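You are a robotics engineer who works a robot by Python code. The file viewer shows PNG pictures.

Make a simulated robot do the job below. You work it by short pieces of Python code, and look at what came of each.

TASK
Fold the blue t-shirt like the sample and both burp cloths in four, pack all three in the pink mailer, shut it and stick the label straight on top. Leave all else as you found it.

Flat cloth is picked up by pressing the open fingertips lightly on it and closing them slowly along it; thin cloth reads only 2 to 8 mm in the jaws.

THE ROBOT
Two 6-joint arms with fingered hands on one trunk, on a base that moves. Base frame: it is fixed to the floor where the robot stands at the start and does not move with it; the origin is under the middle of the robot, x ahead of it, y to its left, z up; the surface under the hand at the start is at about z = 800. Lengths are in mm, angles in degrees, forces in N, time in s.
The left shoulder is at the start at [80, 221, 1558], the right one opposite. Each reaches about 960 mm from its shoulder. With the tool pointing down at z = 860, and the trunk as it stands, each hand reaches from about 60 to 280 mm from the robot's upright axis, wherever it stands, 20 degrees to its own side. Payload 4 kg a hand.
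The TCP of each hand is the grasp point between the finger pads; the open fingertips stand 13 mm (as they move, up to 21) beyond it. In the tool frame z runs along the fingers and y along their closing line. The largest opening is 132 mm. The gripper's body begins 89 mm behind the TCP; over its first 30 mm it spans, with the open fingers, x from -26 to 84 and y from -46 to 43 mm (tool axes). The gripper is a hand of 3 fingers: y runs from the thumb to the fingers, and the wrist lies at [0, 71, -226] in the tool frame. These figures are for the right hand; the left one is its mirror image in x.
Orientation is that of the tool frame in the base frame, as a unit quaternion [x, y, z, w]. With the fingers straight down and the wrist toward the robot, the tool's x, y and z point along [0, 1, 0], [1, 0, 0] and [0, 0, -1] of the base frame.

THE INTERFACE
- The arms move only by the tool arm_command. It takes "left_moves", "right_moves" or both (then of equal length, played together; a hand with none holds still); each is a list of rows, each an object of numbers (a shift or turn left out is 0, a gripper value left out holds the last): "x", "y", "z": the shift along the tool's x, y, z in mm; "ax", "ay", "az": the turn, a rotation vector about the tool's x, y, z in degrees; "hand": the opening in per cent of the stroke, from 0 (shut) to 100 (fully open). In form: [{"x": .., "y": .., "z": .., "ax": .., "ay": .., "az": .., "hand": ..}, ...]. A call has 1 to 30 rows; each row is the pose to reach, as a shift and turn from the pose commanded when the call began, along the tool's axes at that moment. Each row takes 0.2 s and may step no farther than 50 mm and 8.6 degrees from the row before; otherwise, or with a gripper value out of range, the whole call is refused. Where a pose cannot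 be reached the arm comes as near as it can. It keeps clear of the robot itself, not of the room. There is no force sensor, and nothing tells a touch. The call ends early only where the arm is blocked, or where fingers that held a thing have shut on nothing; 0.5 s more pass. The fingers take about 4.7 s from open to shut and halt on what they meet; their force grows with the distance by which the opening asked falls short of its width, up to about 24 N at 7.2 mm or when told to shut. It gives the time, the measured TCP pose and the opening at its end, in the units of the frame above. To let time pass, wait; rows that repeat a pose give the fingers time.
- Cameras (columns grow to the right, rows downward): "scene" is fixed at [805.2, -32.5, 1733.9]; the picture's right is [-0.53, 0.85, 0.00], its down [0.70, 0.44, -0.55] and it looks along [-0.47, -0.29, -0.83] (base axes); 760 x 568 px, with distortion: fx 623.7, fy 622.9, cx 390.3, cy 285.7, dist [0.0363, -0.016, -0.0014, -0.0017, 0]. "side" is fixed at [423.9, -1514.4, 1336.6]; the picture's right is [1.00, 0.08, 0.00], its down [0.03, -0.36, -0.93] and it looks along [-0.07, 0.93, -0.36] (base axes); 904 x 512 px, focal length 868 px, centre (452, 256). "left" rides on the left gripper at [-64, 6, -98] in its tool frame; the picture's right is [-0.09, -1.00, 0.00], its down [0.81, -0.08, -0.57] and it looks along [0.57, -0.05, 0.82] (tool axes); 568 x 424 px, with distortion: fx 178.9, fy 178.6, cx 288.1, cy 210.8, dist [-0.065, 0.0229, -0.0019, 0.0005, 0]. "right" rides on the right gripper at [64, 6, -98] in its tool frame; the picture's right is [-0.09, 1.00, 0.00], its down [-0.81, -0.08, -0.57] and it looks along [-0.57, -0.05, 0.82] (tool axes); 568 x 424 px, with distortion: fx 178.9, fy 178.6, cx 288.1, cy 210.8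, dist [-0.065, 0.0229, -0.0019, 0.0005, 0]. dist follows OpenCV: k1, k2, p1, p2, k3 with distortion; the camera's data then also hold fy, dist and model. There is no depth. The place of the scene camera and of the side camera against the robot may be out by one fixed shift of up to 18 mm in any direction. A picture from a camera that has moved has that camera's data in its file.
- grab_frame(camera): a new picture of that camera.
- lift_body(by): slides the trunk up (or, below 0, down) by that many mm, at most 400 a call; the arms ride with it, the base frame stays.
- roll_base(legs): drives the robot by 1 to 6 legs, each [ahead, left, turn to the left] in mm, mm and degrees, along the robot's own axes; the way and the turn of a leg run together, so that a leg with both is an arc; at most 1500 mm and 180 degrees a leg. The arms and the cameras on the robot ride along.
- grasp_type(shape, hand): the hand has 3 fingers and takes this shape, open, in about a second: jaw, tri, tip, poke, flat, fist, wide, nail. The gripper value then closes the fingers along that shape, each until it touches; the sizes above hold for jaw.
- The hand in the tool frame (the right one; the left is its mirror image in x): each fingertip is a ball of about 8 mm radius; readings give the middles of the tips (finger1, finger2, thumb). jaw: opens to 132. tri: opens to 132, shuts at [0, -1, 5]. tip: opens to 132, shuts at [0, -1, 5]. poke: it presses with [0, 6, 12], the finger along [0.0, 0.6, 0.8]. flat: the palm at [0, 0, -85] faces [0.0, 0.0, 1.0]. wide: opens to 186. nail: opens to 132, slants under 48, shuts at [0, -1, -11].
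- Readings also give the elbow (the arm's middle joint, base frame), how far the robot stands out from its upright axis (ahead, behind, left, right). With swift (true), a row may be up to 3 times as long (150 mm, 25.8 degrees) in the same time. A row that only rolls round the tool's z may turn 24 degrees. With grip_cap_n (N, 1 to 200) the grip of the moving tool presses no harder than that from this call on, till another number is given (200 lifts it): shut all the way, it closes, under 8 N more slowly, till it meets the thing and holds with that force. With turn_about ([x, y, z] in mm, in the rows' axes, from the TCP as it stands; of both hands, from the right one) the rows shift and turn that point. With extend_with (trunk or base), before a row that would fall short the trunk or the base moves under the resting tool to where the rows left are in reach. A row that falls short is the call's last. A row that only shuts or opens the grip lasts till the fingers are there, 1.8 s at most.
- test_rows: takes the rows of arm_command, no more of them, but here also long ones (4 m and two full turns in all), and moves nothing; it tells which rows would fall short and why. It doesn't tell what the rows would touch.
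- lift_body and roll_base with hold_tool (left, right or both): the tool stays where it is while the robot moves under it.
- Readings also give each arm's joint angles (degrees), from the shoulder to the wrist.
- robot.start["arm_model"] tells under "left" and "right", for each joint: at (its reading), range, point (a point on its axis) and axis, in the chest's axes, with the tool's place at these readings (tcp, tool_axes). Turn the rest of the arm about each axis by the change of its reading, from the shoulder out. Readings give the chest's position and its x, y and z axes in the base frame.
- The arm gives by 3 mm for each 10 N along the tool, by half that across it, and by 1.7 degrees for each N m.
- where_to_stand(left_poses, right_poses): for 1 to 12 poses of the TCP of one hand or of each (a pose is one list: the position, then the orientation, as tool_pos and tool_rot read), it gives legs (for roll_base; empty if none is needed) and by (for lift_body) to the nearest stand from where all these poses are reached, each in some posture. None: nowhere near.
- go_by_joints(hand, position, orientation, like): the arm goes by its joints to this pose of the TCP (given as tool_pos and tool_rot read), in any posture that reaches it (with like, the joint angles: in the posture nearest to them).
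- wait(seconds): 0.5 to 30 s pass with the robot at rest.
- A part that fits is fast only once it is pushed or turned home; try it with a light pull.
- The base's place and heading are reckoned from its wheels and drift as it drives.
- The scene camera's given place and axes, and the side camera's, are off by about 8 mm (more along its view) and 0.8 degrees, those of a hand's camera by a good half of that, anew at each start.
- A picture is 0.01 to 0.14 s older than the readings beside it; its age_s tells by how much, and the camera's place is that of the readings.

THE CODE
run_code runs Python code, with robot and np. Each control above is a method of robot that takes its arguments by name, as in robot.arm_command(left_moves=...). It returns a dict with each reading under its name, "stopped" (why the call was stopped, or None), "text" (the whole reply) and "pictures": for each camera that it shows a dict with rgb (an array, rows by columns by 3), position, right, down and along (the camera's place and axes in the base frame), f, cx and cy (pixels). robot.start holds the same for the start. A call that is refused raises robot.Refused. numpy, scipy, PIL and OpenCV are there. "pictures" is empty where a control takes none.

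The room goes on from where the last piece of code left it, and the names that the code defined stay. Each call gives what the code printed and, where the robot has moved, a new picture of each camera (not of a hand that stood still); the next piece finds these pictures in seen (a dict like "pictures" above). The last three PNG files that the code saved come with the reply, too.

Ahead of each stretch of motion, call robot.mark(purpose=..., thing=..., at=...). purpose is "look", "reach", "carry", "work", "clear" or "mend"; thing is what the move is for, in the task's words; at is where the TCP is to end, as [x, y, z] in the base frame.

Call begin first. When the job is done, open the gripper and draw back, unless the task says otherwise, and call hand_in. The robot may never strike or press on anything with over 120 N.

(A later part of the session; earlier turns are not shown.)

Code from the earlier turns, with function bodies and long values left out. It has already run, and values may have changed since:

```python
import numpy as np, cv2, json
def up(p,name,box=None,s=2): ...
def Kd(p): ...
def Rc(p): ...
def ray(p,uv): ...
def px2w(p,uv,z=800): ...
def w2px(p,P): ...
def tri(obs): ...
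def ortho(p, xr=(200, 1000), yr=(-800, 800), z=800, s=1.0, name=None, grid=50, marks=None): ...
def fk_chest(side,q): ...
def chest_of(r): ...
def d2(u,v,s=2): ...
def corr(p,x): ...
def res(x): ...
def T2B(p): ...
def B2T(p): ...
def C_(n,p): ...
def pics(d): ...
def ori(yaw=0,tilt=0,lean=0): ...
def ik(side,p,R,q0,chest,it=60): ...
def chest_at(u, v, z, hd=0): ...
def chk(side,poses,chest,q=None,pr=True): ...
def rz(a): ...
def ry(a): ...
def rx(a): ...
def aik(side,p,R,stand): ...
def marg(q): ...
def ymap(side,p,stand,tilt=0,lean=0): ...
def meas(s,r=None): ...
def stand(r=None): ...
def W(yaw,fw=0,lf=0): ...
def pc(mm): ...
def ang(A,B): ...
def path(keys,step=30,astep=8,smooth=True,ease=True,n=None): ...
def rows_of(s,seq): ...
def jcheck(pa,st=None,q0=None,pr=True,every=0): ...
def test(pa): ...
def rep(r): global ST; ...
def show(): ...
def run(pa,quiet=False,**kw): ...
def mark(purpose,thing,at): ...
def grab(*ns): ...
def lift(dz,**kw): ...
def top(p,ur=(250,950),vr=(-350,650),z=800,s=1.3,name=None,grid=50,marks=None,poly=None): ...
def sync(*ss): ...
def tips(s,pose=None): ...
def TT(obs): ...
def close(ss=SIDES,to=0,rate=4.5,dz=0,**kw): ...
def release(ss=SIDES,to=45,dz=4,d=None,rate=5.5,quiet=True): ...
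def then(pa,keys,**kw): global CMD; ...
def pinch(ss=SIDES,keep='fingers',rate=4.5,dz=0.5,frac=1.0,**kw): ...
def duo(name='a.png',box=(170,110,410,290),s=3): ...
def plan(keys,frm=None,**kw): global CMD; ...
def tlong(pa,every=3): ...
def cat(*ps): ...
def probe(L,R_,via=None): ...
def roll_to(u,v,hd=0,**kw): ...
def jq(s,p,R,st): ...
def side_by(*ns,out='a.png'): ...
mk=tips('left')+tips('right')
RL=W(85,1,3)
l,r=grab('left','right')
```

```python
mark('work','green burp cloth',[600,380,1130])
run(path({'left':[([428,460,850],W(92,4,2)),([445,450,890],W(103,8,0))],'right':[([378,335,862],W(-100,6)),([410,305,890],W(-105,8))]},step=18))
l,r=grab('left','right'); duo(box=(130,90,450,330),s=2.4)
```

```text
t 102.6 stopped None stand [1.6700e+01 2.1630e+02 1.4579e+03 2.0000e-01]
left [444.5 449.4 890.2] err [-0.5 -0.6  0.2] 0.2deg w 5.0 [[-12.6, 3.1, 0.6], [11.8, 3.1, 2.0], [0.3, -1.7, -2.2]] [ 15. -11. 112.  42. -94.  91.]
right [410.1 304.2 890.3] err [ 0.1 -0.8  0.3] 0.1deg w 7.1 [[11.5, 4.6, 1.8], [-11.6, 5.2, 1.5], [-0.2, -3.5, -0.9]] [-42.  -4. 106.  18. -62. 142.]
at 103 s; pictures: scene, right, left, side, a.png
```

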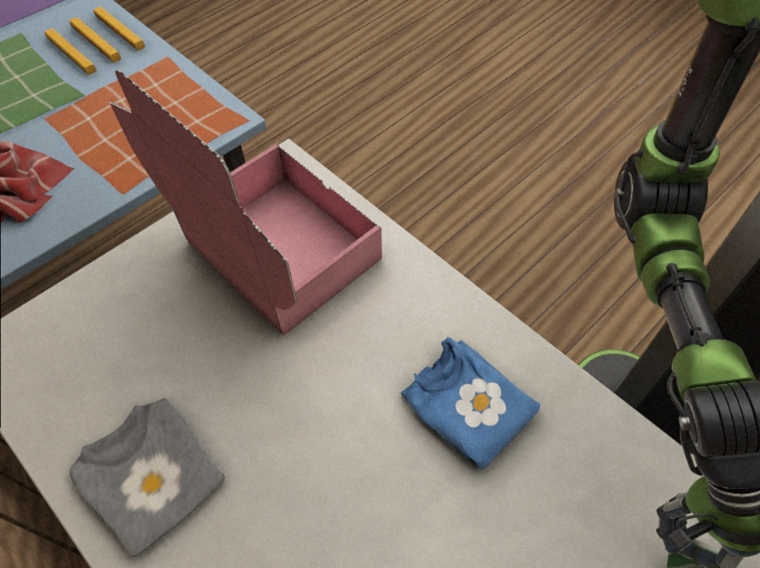

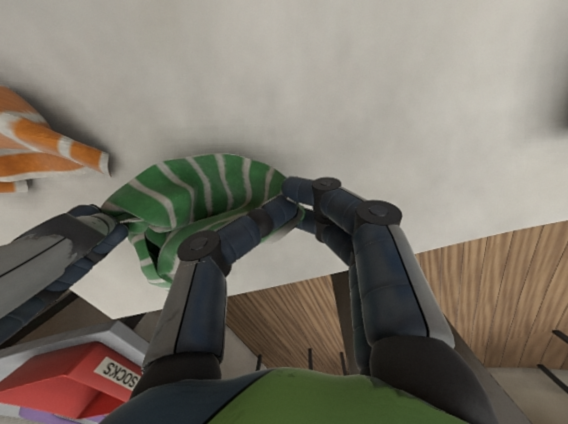

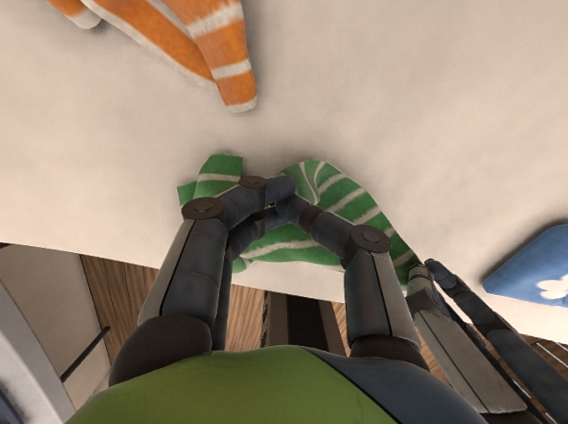

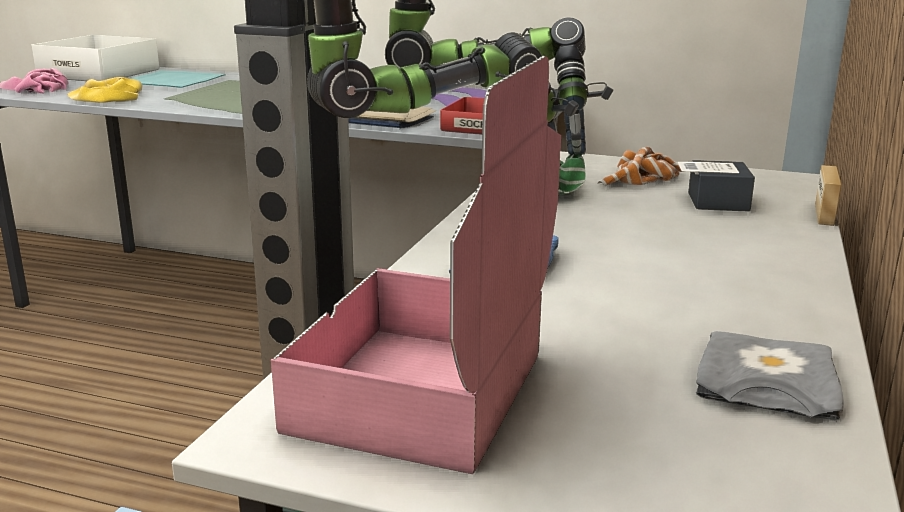

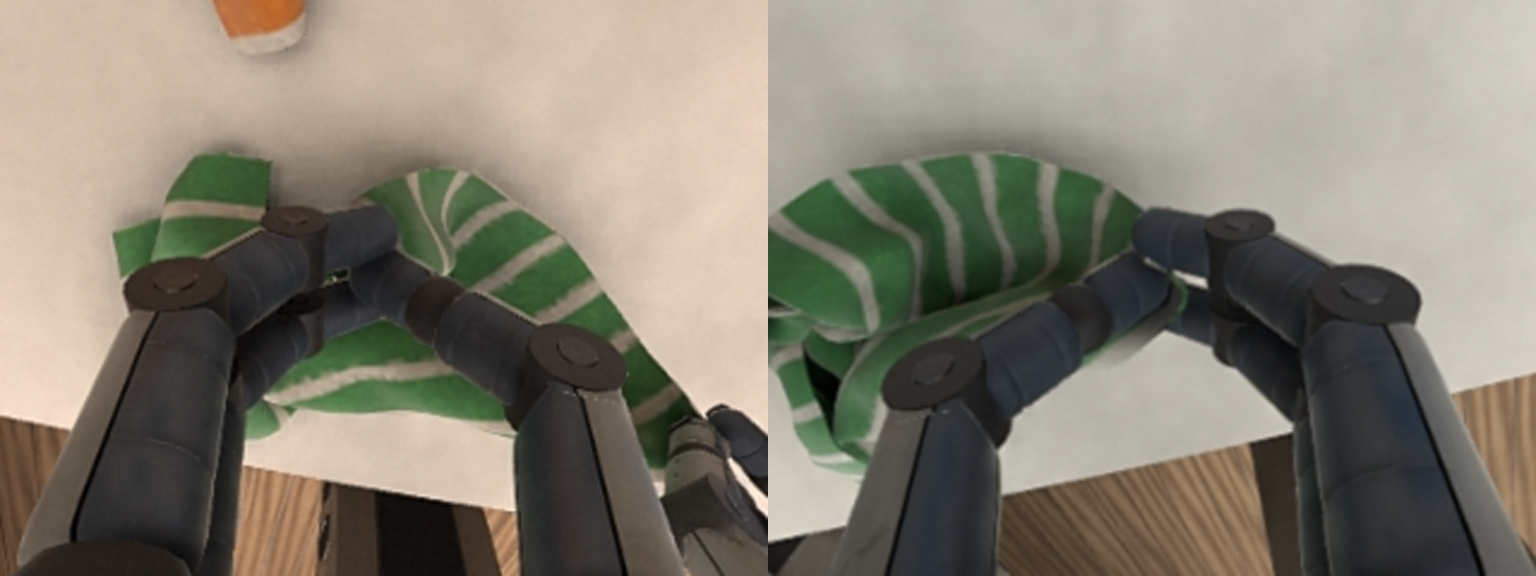

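```python
pa=path({'left':[([490,425,1000],W(110,16)),([600,370,1115],W(115,26))],'right':[([475,235,1000],W(-110,16)),([600,150,1115],W(-115,26))]},step=24)
jcheck(pa); run(pa)
l,r,sd,sc=grab('left','right','side','scene'); up(sd,'c.png',box=(540,0,760,260),s=3.5)
```

```text
left 15 rows; reach margin 263 joint margin 20 (row 9) max jump 3 end [ -1.  10. 124.  35. -88. 121.]
right 15 rows; reach margin 233 joint margin 23 (row 10) max jump 3 end [-13.  11. 122.  26. -83. 128.]
STOPPED time: 106.5
left_tool_pos: [671.8, 211.6, 1115.3]
left_tool_rot: [-0.09, 0.97, -0.075, 0.211]
left_gripper_width: 0.0
left_shape: jaw
left_fingertips: [[-11.2, 3.7, 4.7], [11.8, 4.2, 4.2], [0.2, -4.8, 3.5]]
left_joint angles: [-0.9, 10.0, 0.0, 124.2, 35.4, -88.8, 120.8]
left_elbow: [301.0, 374.0, 1095.0]
right_tool_pos: [617.9, -1.6, 1115.0]
right_tool_rot: [0.918, -0.325, 0.226, -0.022]
right_gripper_width: 6.8
right_shape: jaw
right_fingertips: [[11.5, 4.6, 1.8], [-12.1, 5.7, 2.6], [-0.2, -3.5, -0.9]]
right_joint angles: [-13.2, 10.8, 0.0, 122.9, 25.7, -83.2, 128.4]
right_elbow: [203.0, -30.0, 1097.0]
left joints allow a turn about the tool's z of: [40.0, -50.0]
right joints allow a turn a
t 106.5 stopped stopped in row 15 (left hand): the held thing left the tool; the commanded pose is now the measured one stand [1.6700e+01 2.1630e+02 1.4579e+03 2.0000e-01]
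left [ 600.   368.9 1115.3] err [0. 0. 0.] 0.0deg w 0.0 [[-11.2, 3.7, 4.7], [11.8, 4.2, 4.2], [0.2, -4.8, 3.5]] [ -1.  10. 124.  35. -89. 121.]
right [ 599.7  149.  1115. ] err [0. 0. 0.] 0.0deg w 6.8 [[11.5, 4.6, 1.8], [-12.1, 5.7, 2.6], [-0.2, -3.5, -0.9]] [-13.  11. 123.  26. -83. 128.]
at 109 s; pictures: scene, right, left, side, c.png
```

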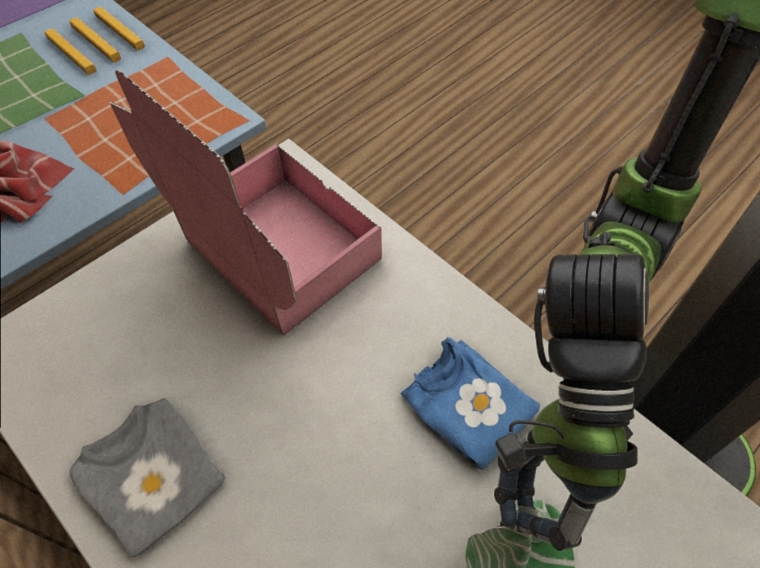

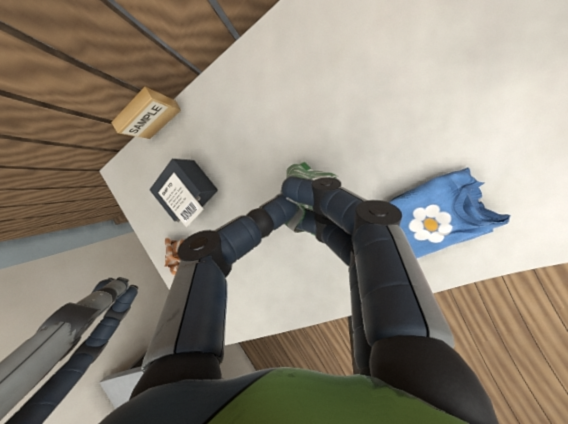

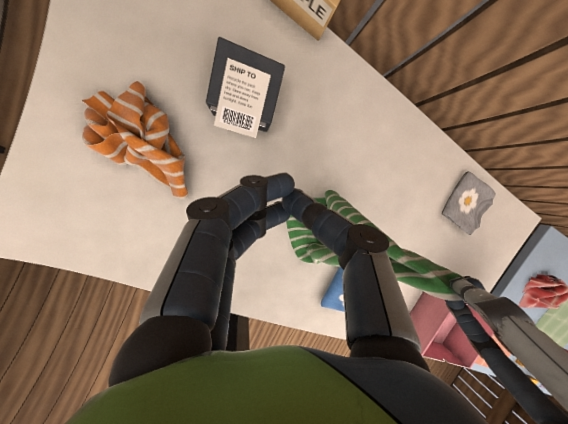

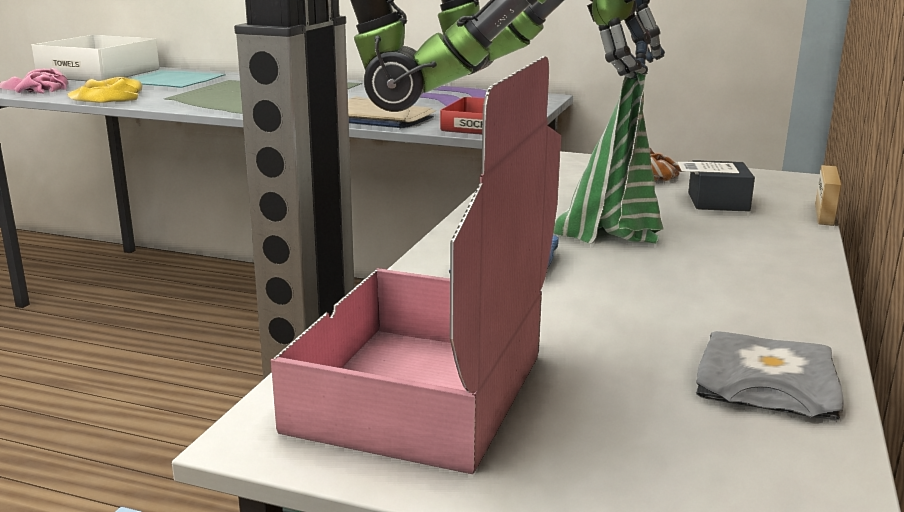

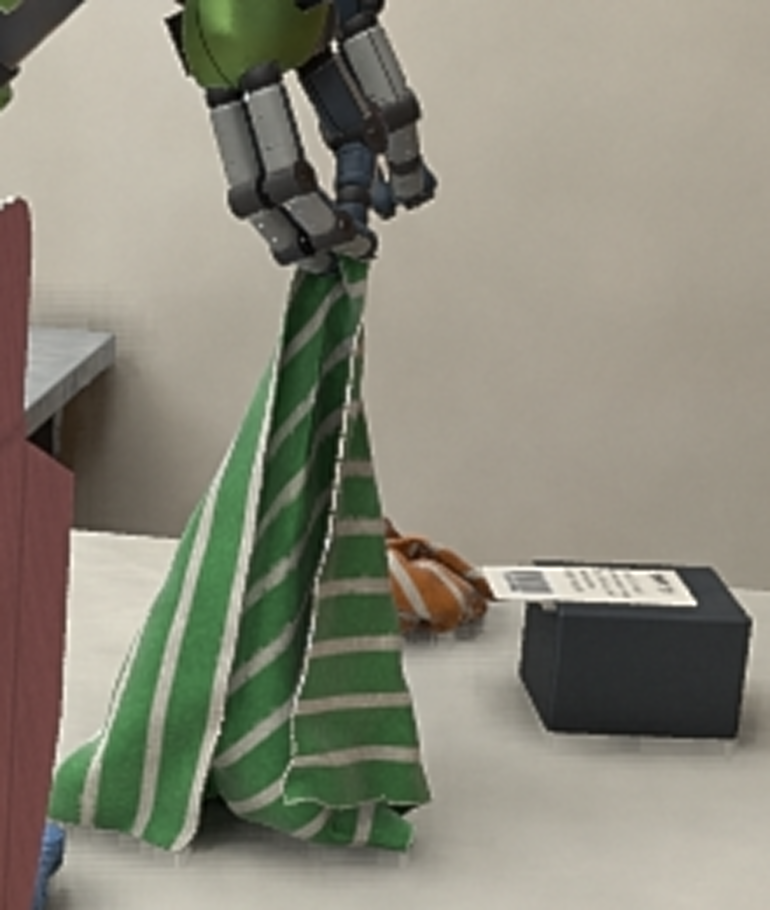

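```python
G2=dict(l=l,r=r,sd=sd,sc=sc)
up(l,'a.png',box=(270,170,490,320),s=5); up(sc,'b.png',box=(440,470,600,568),s=6); up(r,'c.png',box=(260,140,360,250),s=6); side_by('b.png','c.png',out='b.png')
up(l,'c.png',box=(60,20,300,210),s=4.5)
```

```text
at 109 s; pictures: a.png, b.png, c.png
```

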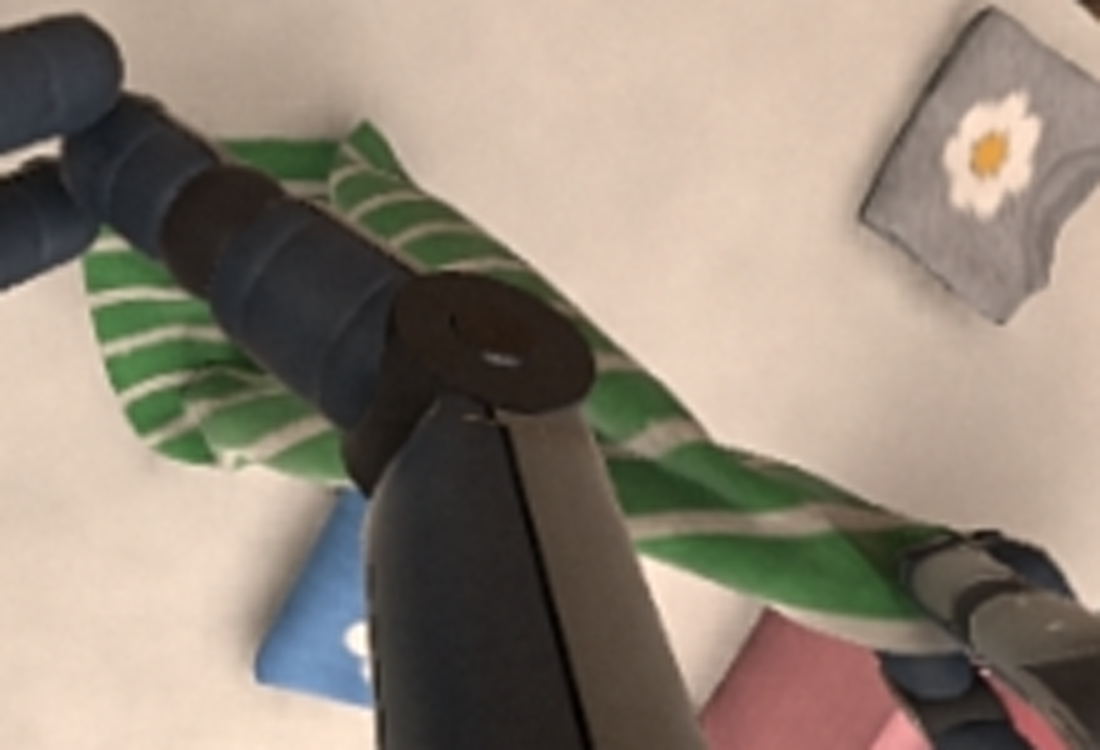

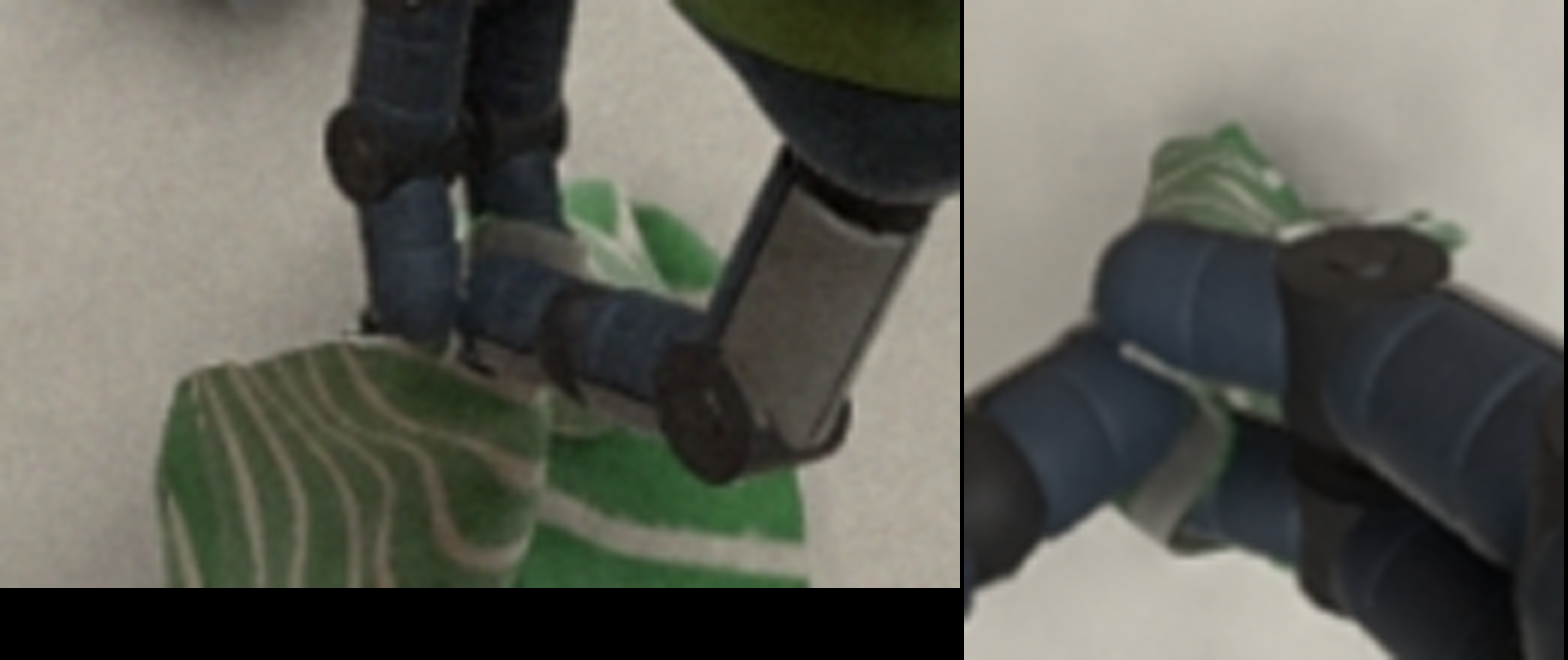

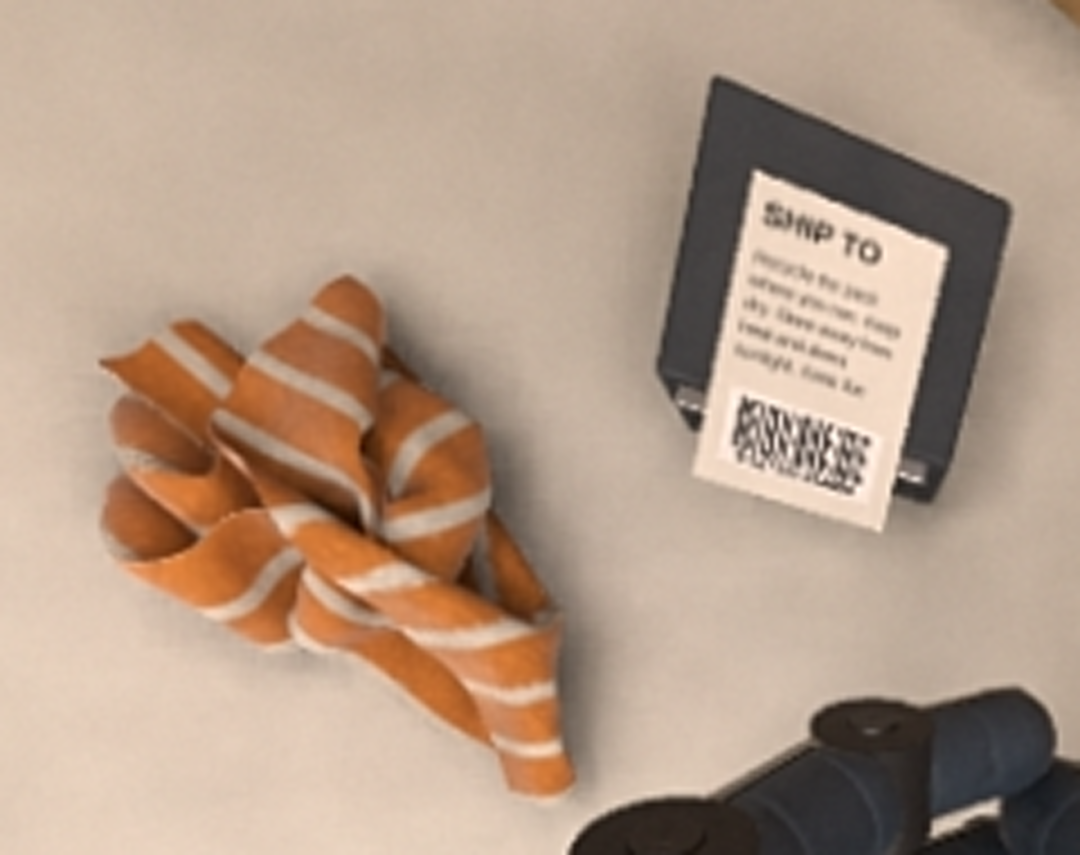

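```python
def rayv(p,uv,vs,ax=1):
    o=B2T(p['position']); d=B2T(ray(p,uv)[0]); return np.array([o+d*(v-o[ax])/d[ax] for v in vs]).round(0)
print('P',TT([(sd,(622,228.5)),(r,(342.3,179.6))]))
print('P fold',TT([(sd,(662.5,228.5)),(r,(304,160.5)),(l,(342.6,193.8))]))
print('S',rayv(sd,(591.5,242.5),[60,100,140,180]),B2T(px2w(sd,(591.5,242.5),801)))
print('R?',B2T(px2w(sd,(657,242.5),801)),B2T(px2w(l,[(314,198),(338,198),(287,221),(299,259),(316,263)],801)).round())
print('wing',B2T(px2w(sd,(556,234),801)), B2T(px2w(sc,[(538,500),(548,504),(560,512)],801)).round())
for n,uv in dict(a=(60+753/4.5,20+168/4.5),b=(60+947/4.5,20+246/4.5),c=(60+883/4.5,20+531/4.5),d=(60+693/4.5,20+473/4.5)).items(): print(n,B2T(px2w(l,uv,872)).round())
```

```text
P (array([591.4, 103. , 839.9]), [7.0, 7.0])
P fold (array([663.8, 163.7, 823.4]), [4.0, 8.8, 8.7])
S [[553.  60. 823.]
 [547. 100. 808.]
 [541. 140. 794.]
 [534. 180. 779.]] [543.80424153 119.76760669 801.        ]
R? [656.0557453  160.13160827 801.        ] [[628. 226. 801.]
 [657. 164. 801.]
 [544. 262. 801.]
 [462. 181. 801.]
 [469. 128. 801.]]
wing [472.88385827 143.64353636 801.        ] [[467. 138. 801.]
 [461. 152. 801.]
 [458. 171. 801.]]
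a [768. 515. 872.]
b [785. 440. 872.]
c [674. 414. 872.]
d [657. 489. 872.]
at 109 s; pictures: none, as the robot has not moved
```

```python
mark('mend','green burp cloth',[590,395,822])
pa=path({'right':[([598,240,1085],W(-112,22)),([596,320,1020],W(-108,16)),([593,375,925],W(-105,10)),([590,395,826],W(-105,6))],
         'left':[([575,480,1105],W(125,24),pc(15)),([540,570,1060],W(135,20),pc(30)),([510,610,1020],W(140,16),pc(42)),([495,620,990],W(142,14),pc(46))]},step=26)
jcheck(pa); tlong(pa,2); run(pa)
l,r,sd,sc=grab('left','right','side','scene')
top(r,ur=(380,760),vr=(60,470),s=2,z=808,name='a.png'); top(l,ur=(380,760),vr=(60,470),s=2,z=808,name='b.png'); side_by('a.png','b.png')
```

```text
right 18 rows; reach margin 29 joint margin 26 (row 0) max jump 8 end [-36.  32.  45.  31. -44. 123.]
left 18 rows; reach margin 270 joint margin 22 (row 4) max jump 4 end [ 38.   0. 115.  47. -90. 112.]
[1, 3, 5, 7, 9, 11, 13, 15, 17] every row is in reach
t 114.6 stopped None stand [1.6700e+01 2.1630e+02 1.4579e+03 2.0000e-01]
left [494.9 619.9 990.4] err [-0.1 -0.1  0.4] 0.3deg w 45.3 [[-12.3, 30.6, 5.8], [12.2, 29.8, 4.6], [0.2, -29.8, 3.8]] [ 38.   0. 116.  47. -90. 112.]
right [590.3 395.8 826.1] err [0.3 0.8 0.1] 0.3deg w 6.8 [[11.5, 4.6, 1.8], [-12.1, 5.7, 2.6], [-0.2, -3.5, -0.9]] [-36.  32.  46.  30. -45. 124.]
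at 115 s; pictures: scene, right, left, side, a.png
```

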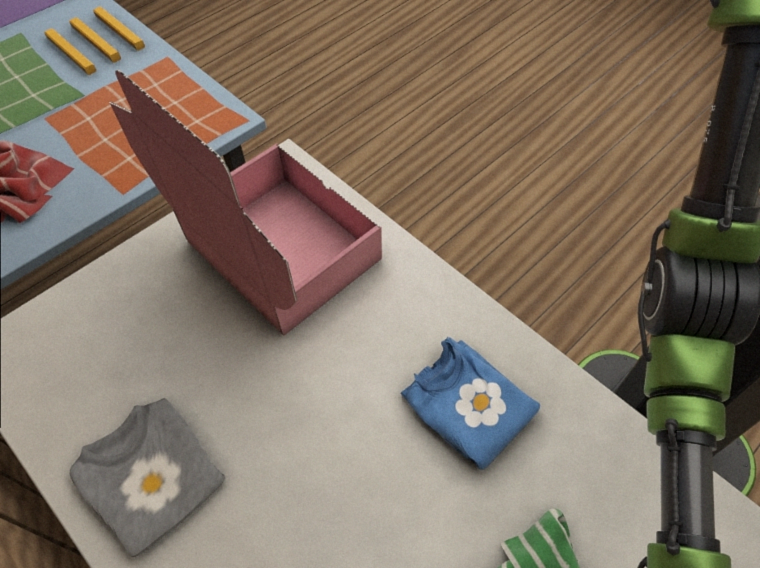

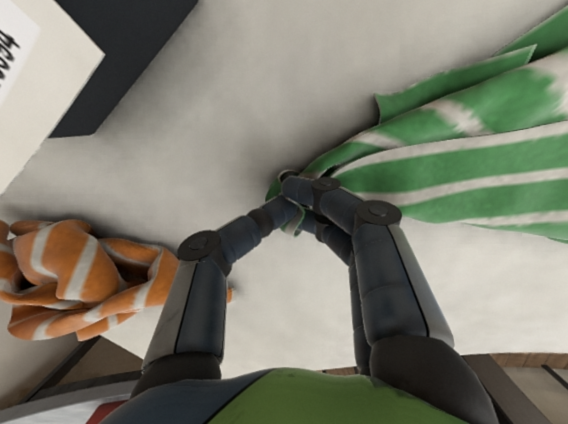

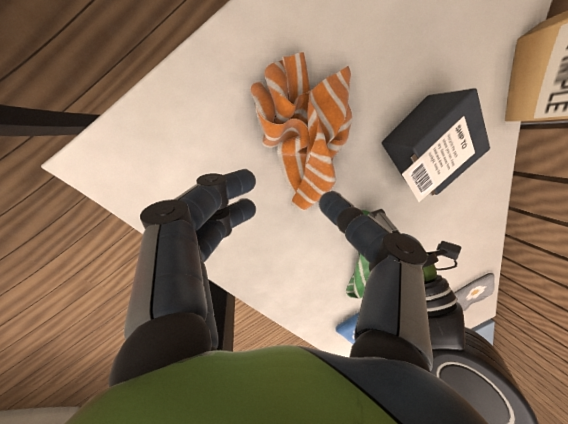

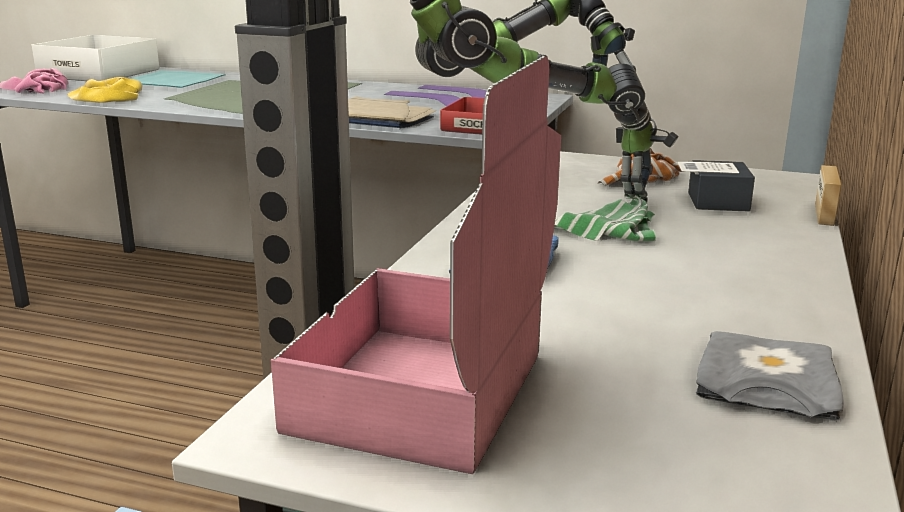

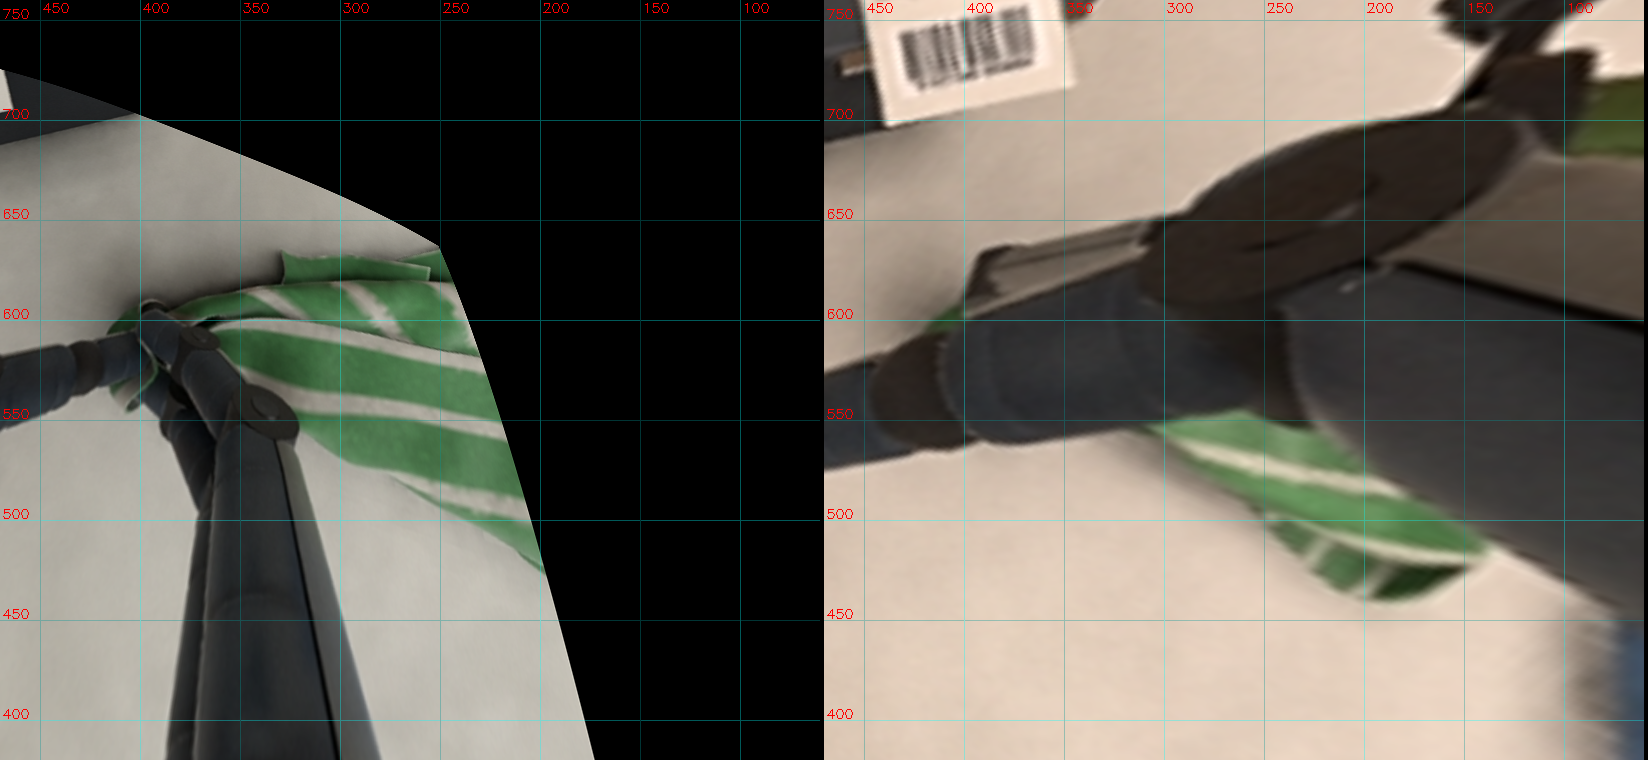

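```python
p0=then(release(('right',),to=32,dz=3),{'right':[([590,393,875],W(-105,6),pc(40))]},step=25,ease=False)
run(p0,quiet=True)
mark('reach','green burp cloth',[535,135,811])
pa=path({'right':[([560,250,915],W(-125,6),pc(46)),([535,135,905],W(-150,0),pc(46))],'left':[([530,500,950],W(140,8),pc(46)),([575,385,900],W(140,0),pc(46))]},step=38)
jcheck(pa); run(pa)
l,r,sd,sc=grab('left','right','side','scene'); mk=tips('left')+tips('right')
top(l,ur=(430,700),vr=(200,470),s=3,z=806,name='a.png',marks=mk); top(r,ur=(430,700),vr=(60,330),s=3,z=806,name='b.png',marks=mk); side_by('a.png','b.png')
up(sd,'b.png',box=(545,185,675,255),s=7)
```

```text
right 9 rows; reach margin 74 joint margin 8 (row 8) max jump 10 end [-15.   1. 103.  10. -65. 164.]
left 9 rows; reach margin 183 joint margin 27 (row 0) max jump 5 end [ -1.   7.  96.  25. -71. 139.]
t 121.6 stopped None stand [1.6700e+01 2.1630e+02 1.4579e+03 2.0000e-01]
left [574.4 384.6 900.6] err [-0.6 -0.4  0.6] 0.2deg w 45.3 [[-12.3, 30.6, 5.8], [12.2, 29.8, 4.6], [0.2, -29.8, 3.8]] [ -1.   6.  97.  25. -71. 140.]
right [535.  135.1 905. ] err [0.  0.1 0. ] 0.2deg w 45.9 [[12.3, 30.9, 5.1], [-12.0, 31.0, 4.7], [0.1, -32.4, 3.8]] [-15.   1. 103.  10. -65. 165.]
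at 122 s; pictures: scene, right, left, side, a.png, b.png
```

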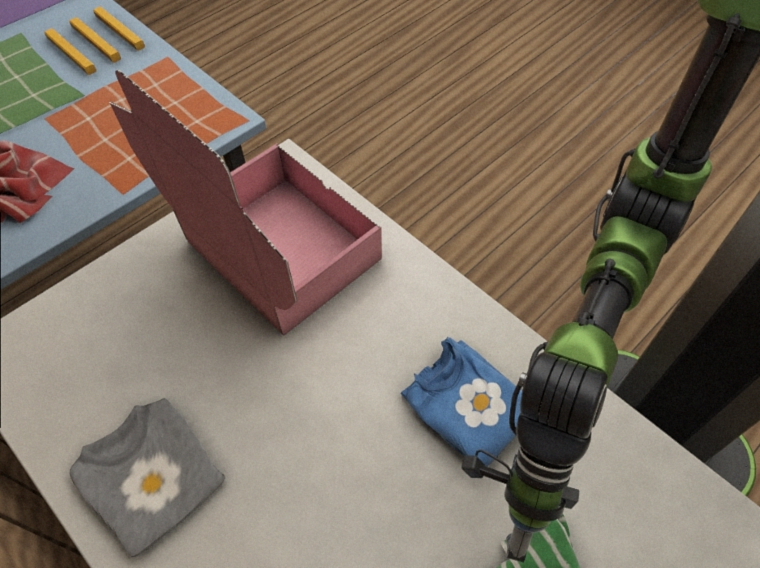

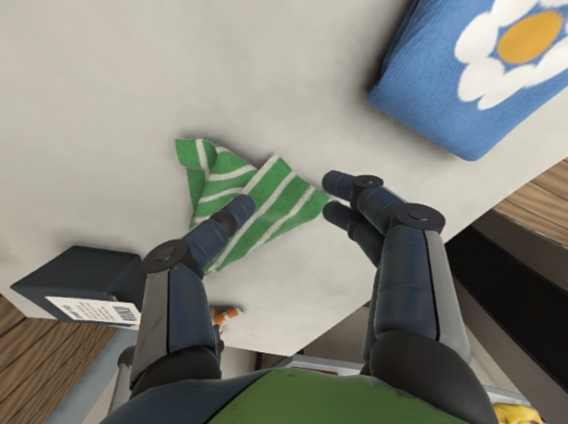

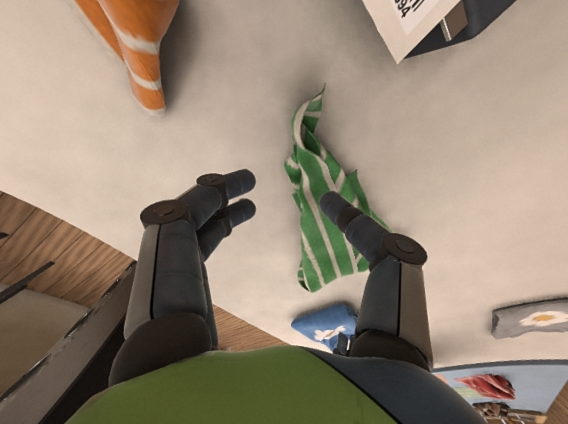

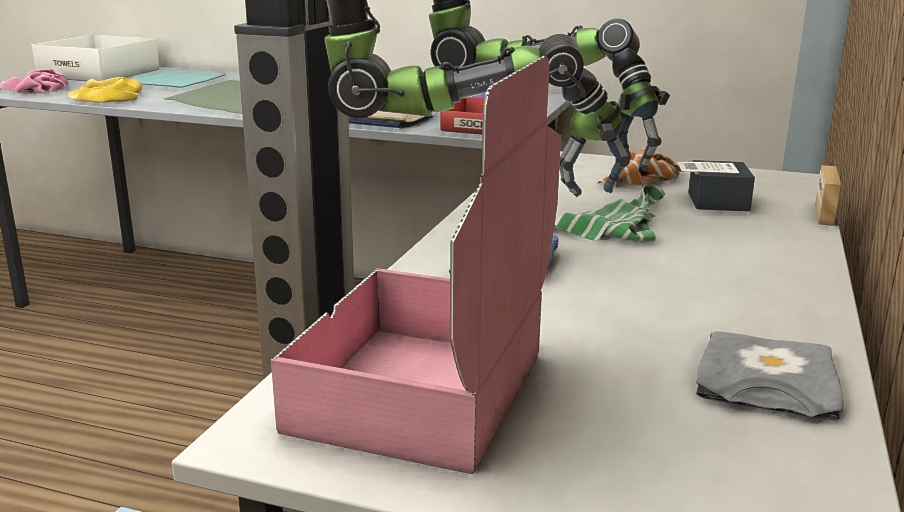

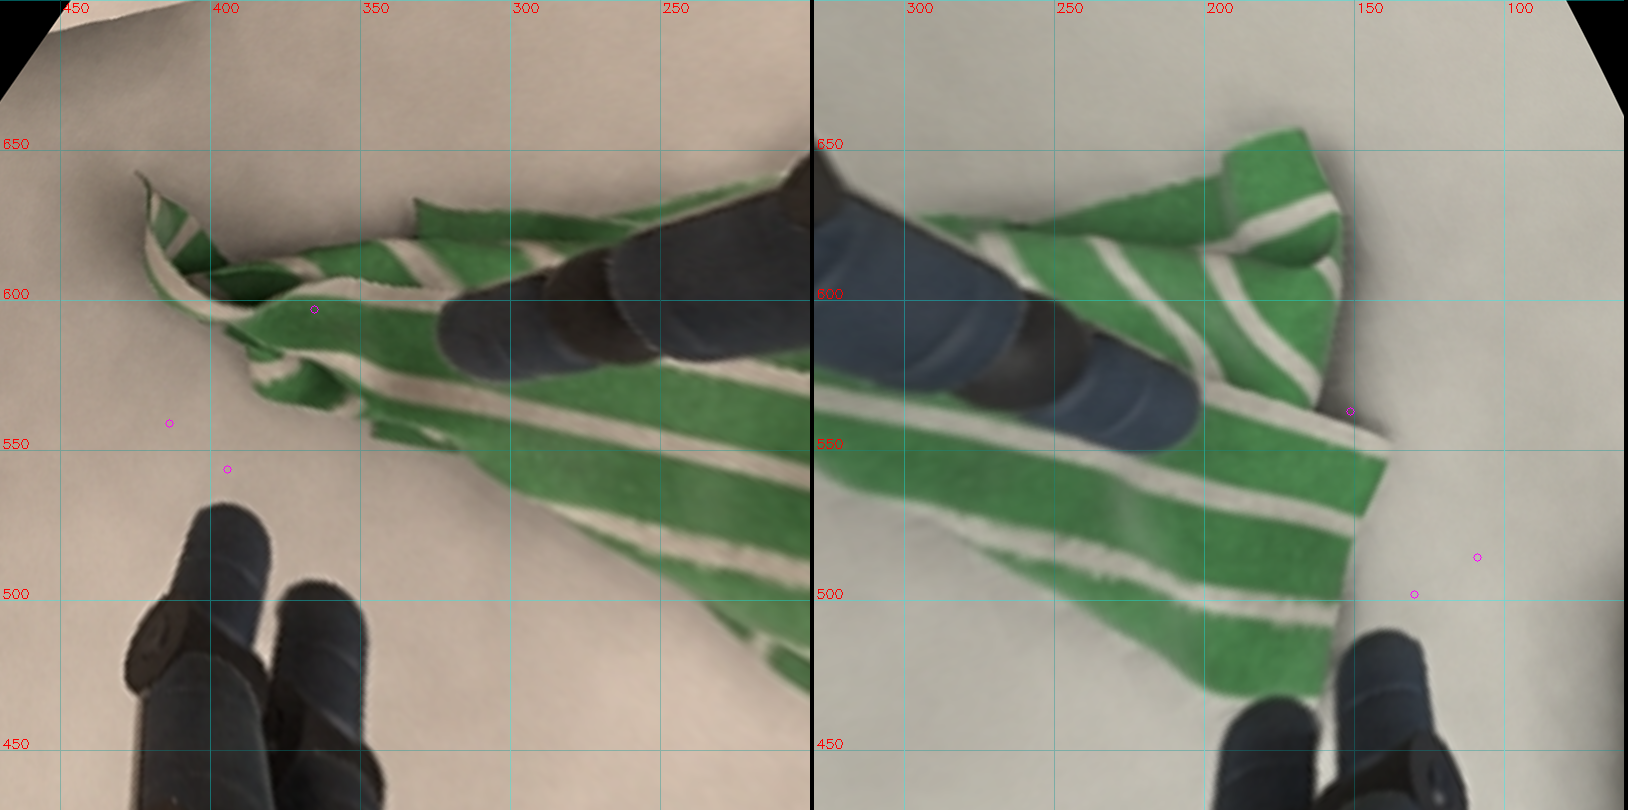

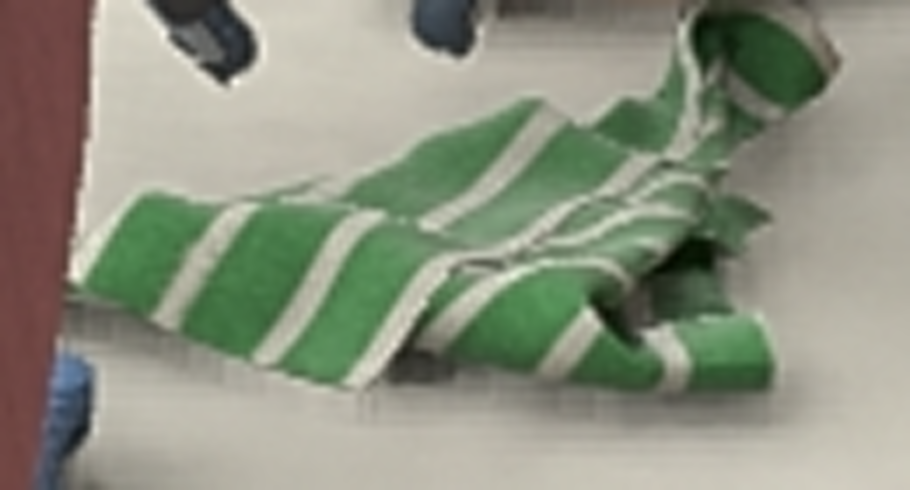

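```python
l,r,sd,sc=grab('left','right','side','scene'); show()
print('Q tip',TT([(l,(324.3,84)),(sd,(664.3,193.4))]))
print('Q top',TT([(l,(296,120)),(sd,(643.2,186.5))]))
print('S',TT([(r,(277,153.5)),(sd,(595.3,240))]),TT([(r,(277,153.5)),(sc,(502,543))]))
up(l,'a.png',box=(260,70,380,210),s=6); up(r,'b.png',box=(160,120,345,260),s=6); side_by('a.png','b.png')
st=stand()
print(ymap('right',(535,130,813),st),'|',ymap('left',(605,400,813),st))
```

```text
t 121.6 stopped None stand [1.6700e+01 2.1630e+02 1.4579e+03 2.0000e-01]
left [574.4 384.6 900.6] err [-0.6 -0.4  0.6] 0.2deg w 45.3 [[-12.3, 30.6, 5.8], [12.2, 29.8, 4.6], [0.2, -29.8, 3.8]] [ -1.   6.  97.  25. -71. 140.]
right [535.  135.1 905. ] err [0.  0.1 0. ] 0.2deg w 45.9 [[12.3, 30.9, 5.1], [-12.0, 31.0, 4.7], [0.1, -32.4, 3.8]] [-15.   1. 103.  10. -65. 165.]
Q tip (array([639.9, 425. , 817.6]), [0.5, 0.5])
Q top (array([600.8, 416.3, 830.4]), [4.9, 4.9])
S (array([548.7, 138.8, 799.9]), [1.3, 1.3]) (array([549.9, 139.1, 799.5]), [0.1, 0.1])
axaBBB BBBBBx xxxxBB BBBBBB  | xBBBBB BBBBaa aaBBBB BBBBBa
at 122 s; pictures: a.png
```

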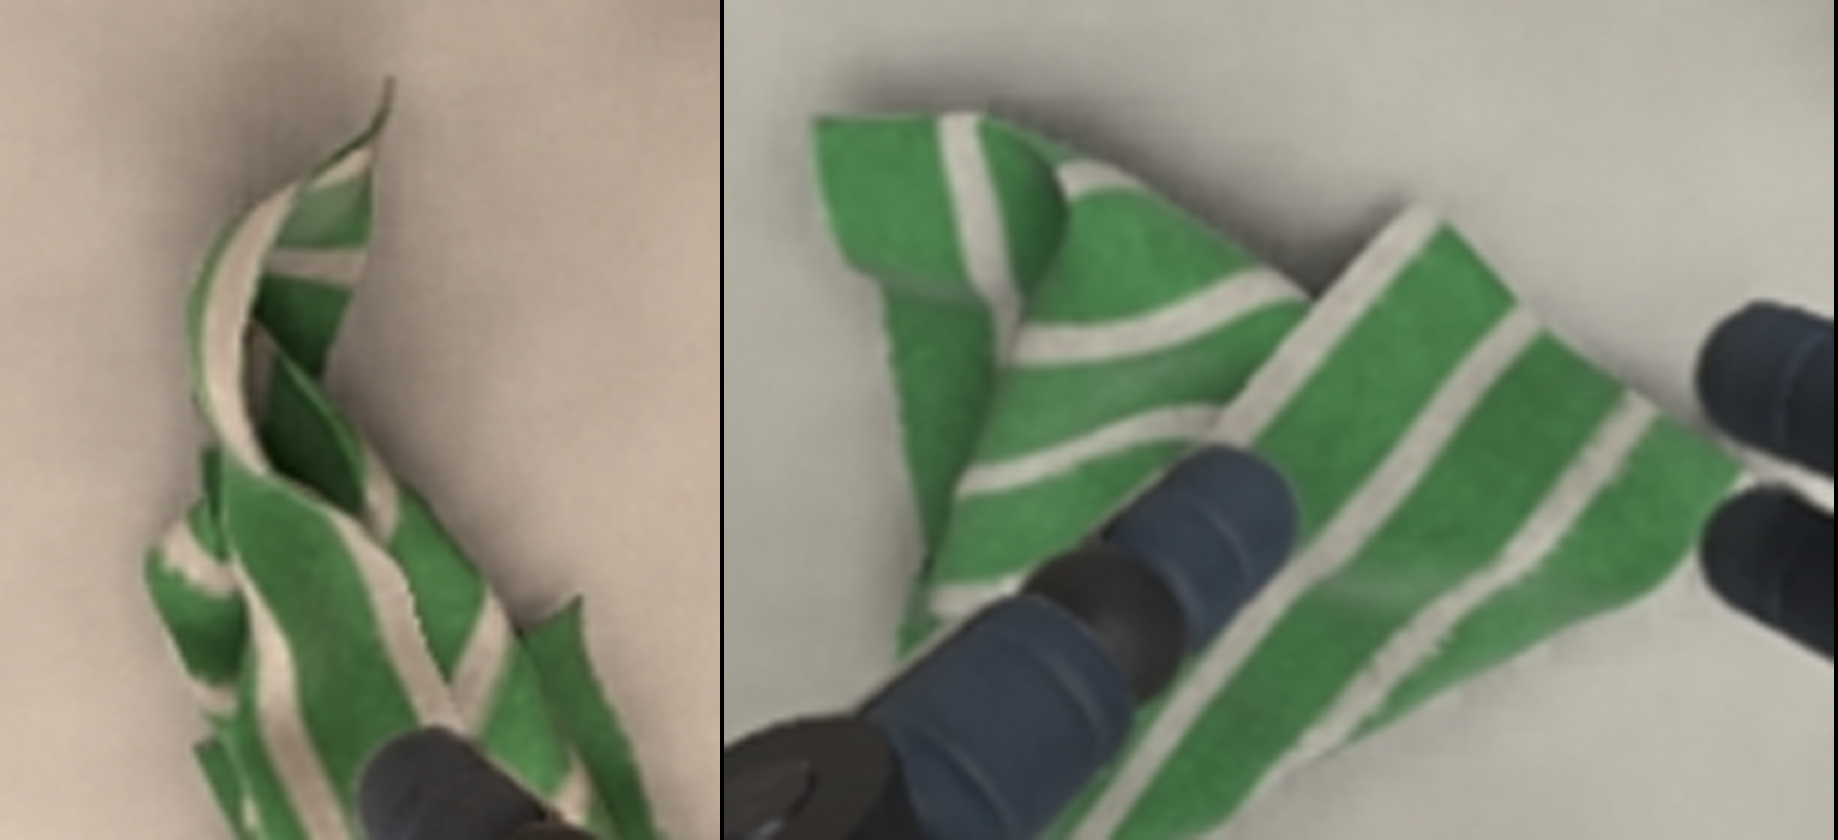

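```python
def attip(pt,R,tip): return np.array(pt,float)-R@np.array(tip,float)
FT=(0,28.5,5)
Ra,Rb,Rc_=W(-103,0,22),W(-103,0,16),W(-103,0,-1.5)
RL=W(130,0,0)
pa=path({'right':[(attip([531,150,850],Ra,FT),Ra,pc(41)),(attip([531,154,820],Ra,FT),),(attip([531,154,807],Ra,FT),)],
         'left':[([606,408,868],RL,pc(36)),([608,410,850],),([608,410,840],)]},step=22)
pb=plan({'right':[(attip([537,122,807],Ra,FT),Ra),(attip([540,104,807],Rb,FT),Rb),(attip([541,99,806.5],Rc_,FT),Rc_)],
         'left':[([608,410,825],),([608,410,818],),([608,410,814],)]},pa,step=12,astep=5)
al=cat(pa,pb); jcheck(al); run(al)
l,r=grab('left','right'); duo(box=(150,90,430,300),s=2.8)
```

```text
right 19 rows; reach margin 98 joint margin 12 (row 0) max jump 10 end [ -9.   9.  78.  37. -74. 105.]
left 19 rows; reach margin 95 joint margin 34 (row 0) max jump 3 end [  3.  14.  72.  35. -64. 117.]
t 125.9 stopped None stand [1.6700e+01 2.1630e+02 1.4579e+03 2.0000e-01]
left [606.9 410.  814.9] err [-1.1  0.   0.9] 0.3deg w 35.6 [[-11.9, 25.6, 5.0], [12.4, 25.8, 4.9], [0.2, -26.3, 3.9]] [  3.  14.  73.  35. -64. 117.]
right [548.6 128.7 815.6] err [1.2 1.8 4.8] 0.8deg w 43.4 [[12.2, 31.9, 6.1], [-11.8, 28.8, 5.4], [0.6, -29.9, 3.5]] [ -8.   9.  79.  38. -74. 105.]
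at 126 s; pictures: scene, right, left, side, a.png
```

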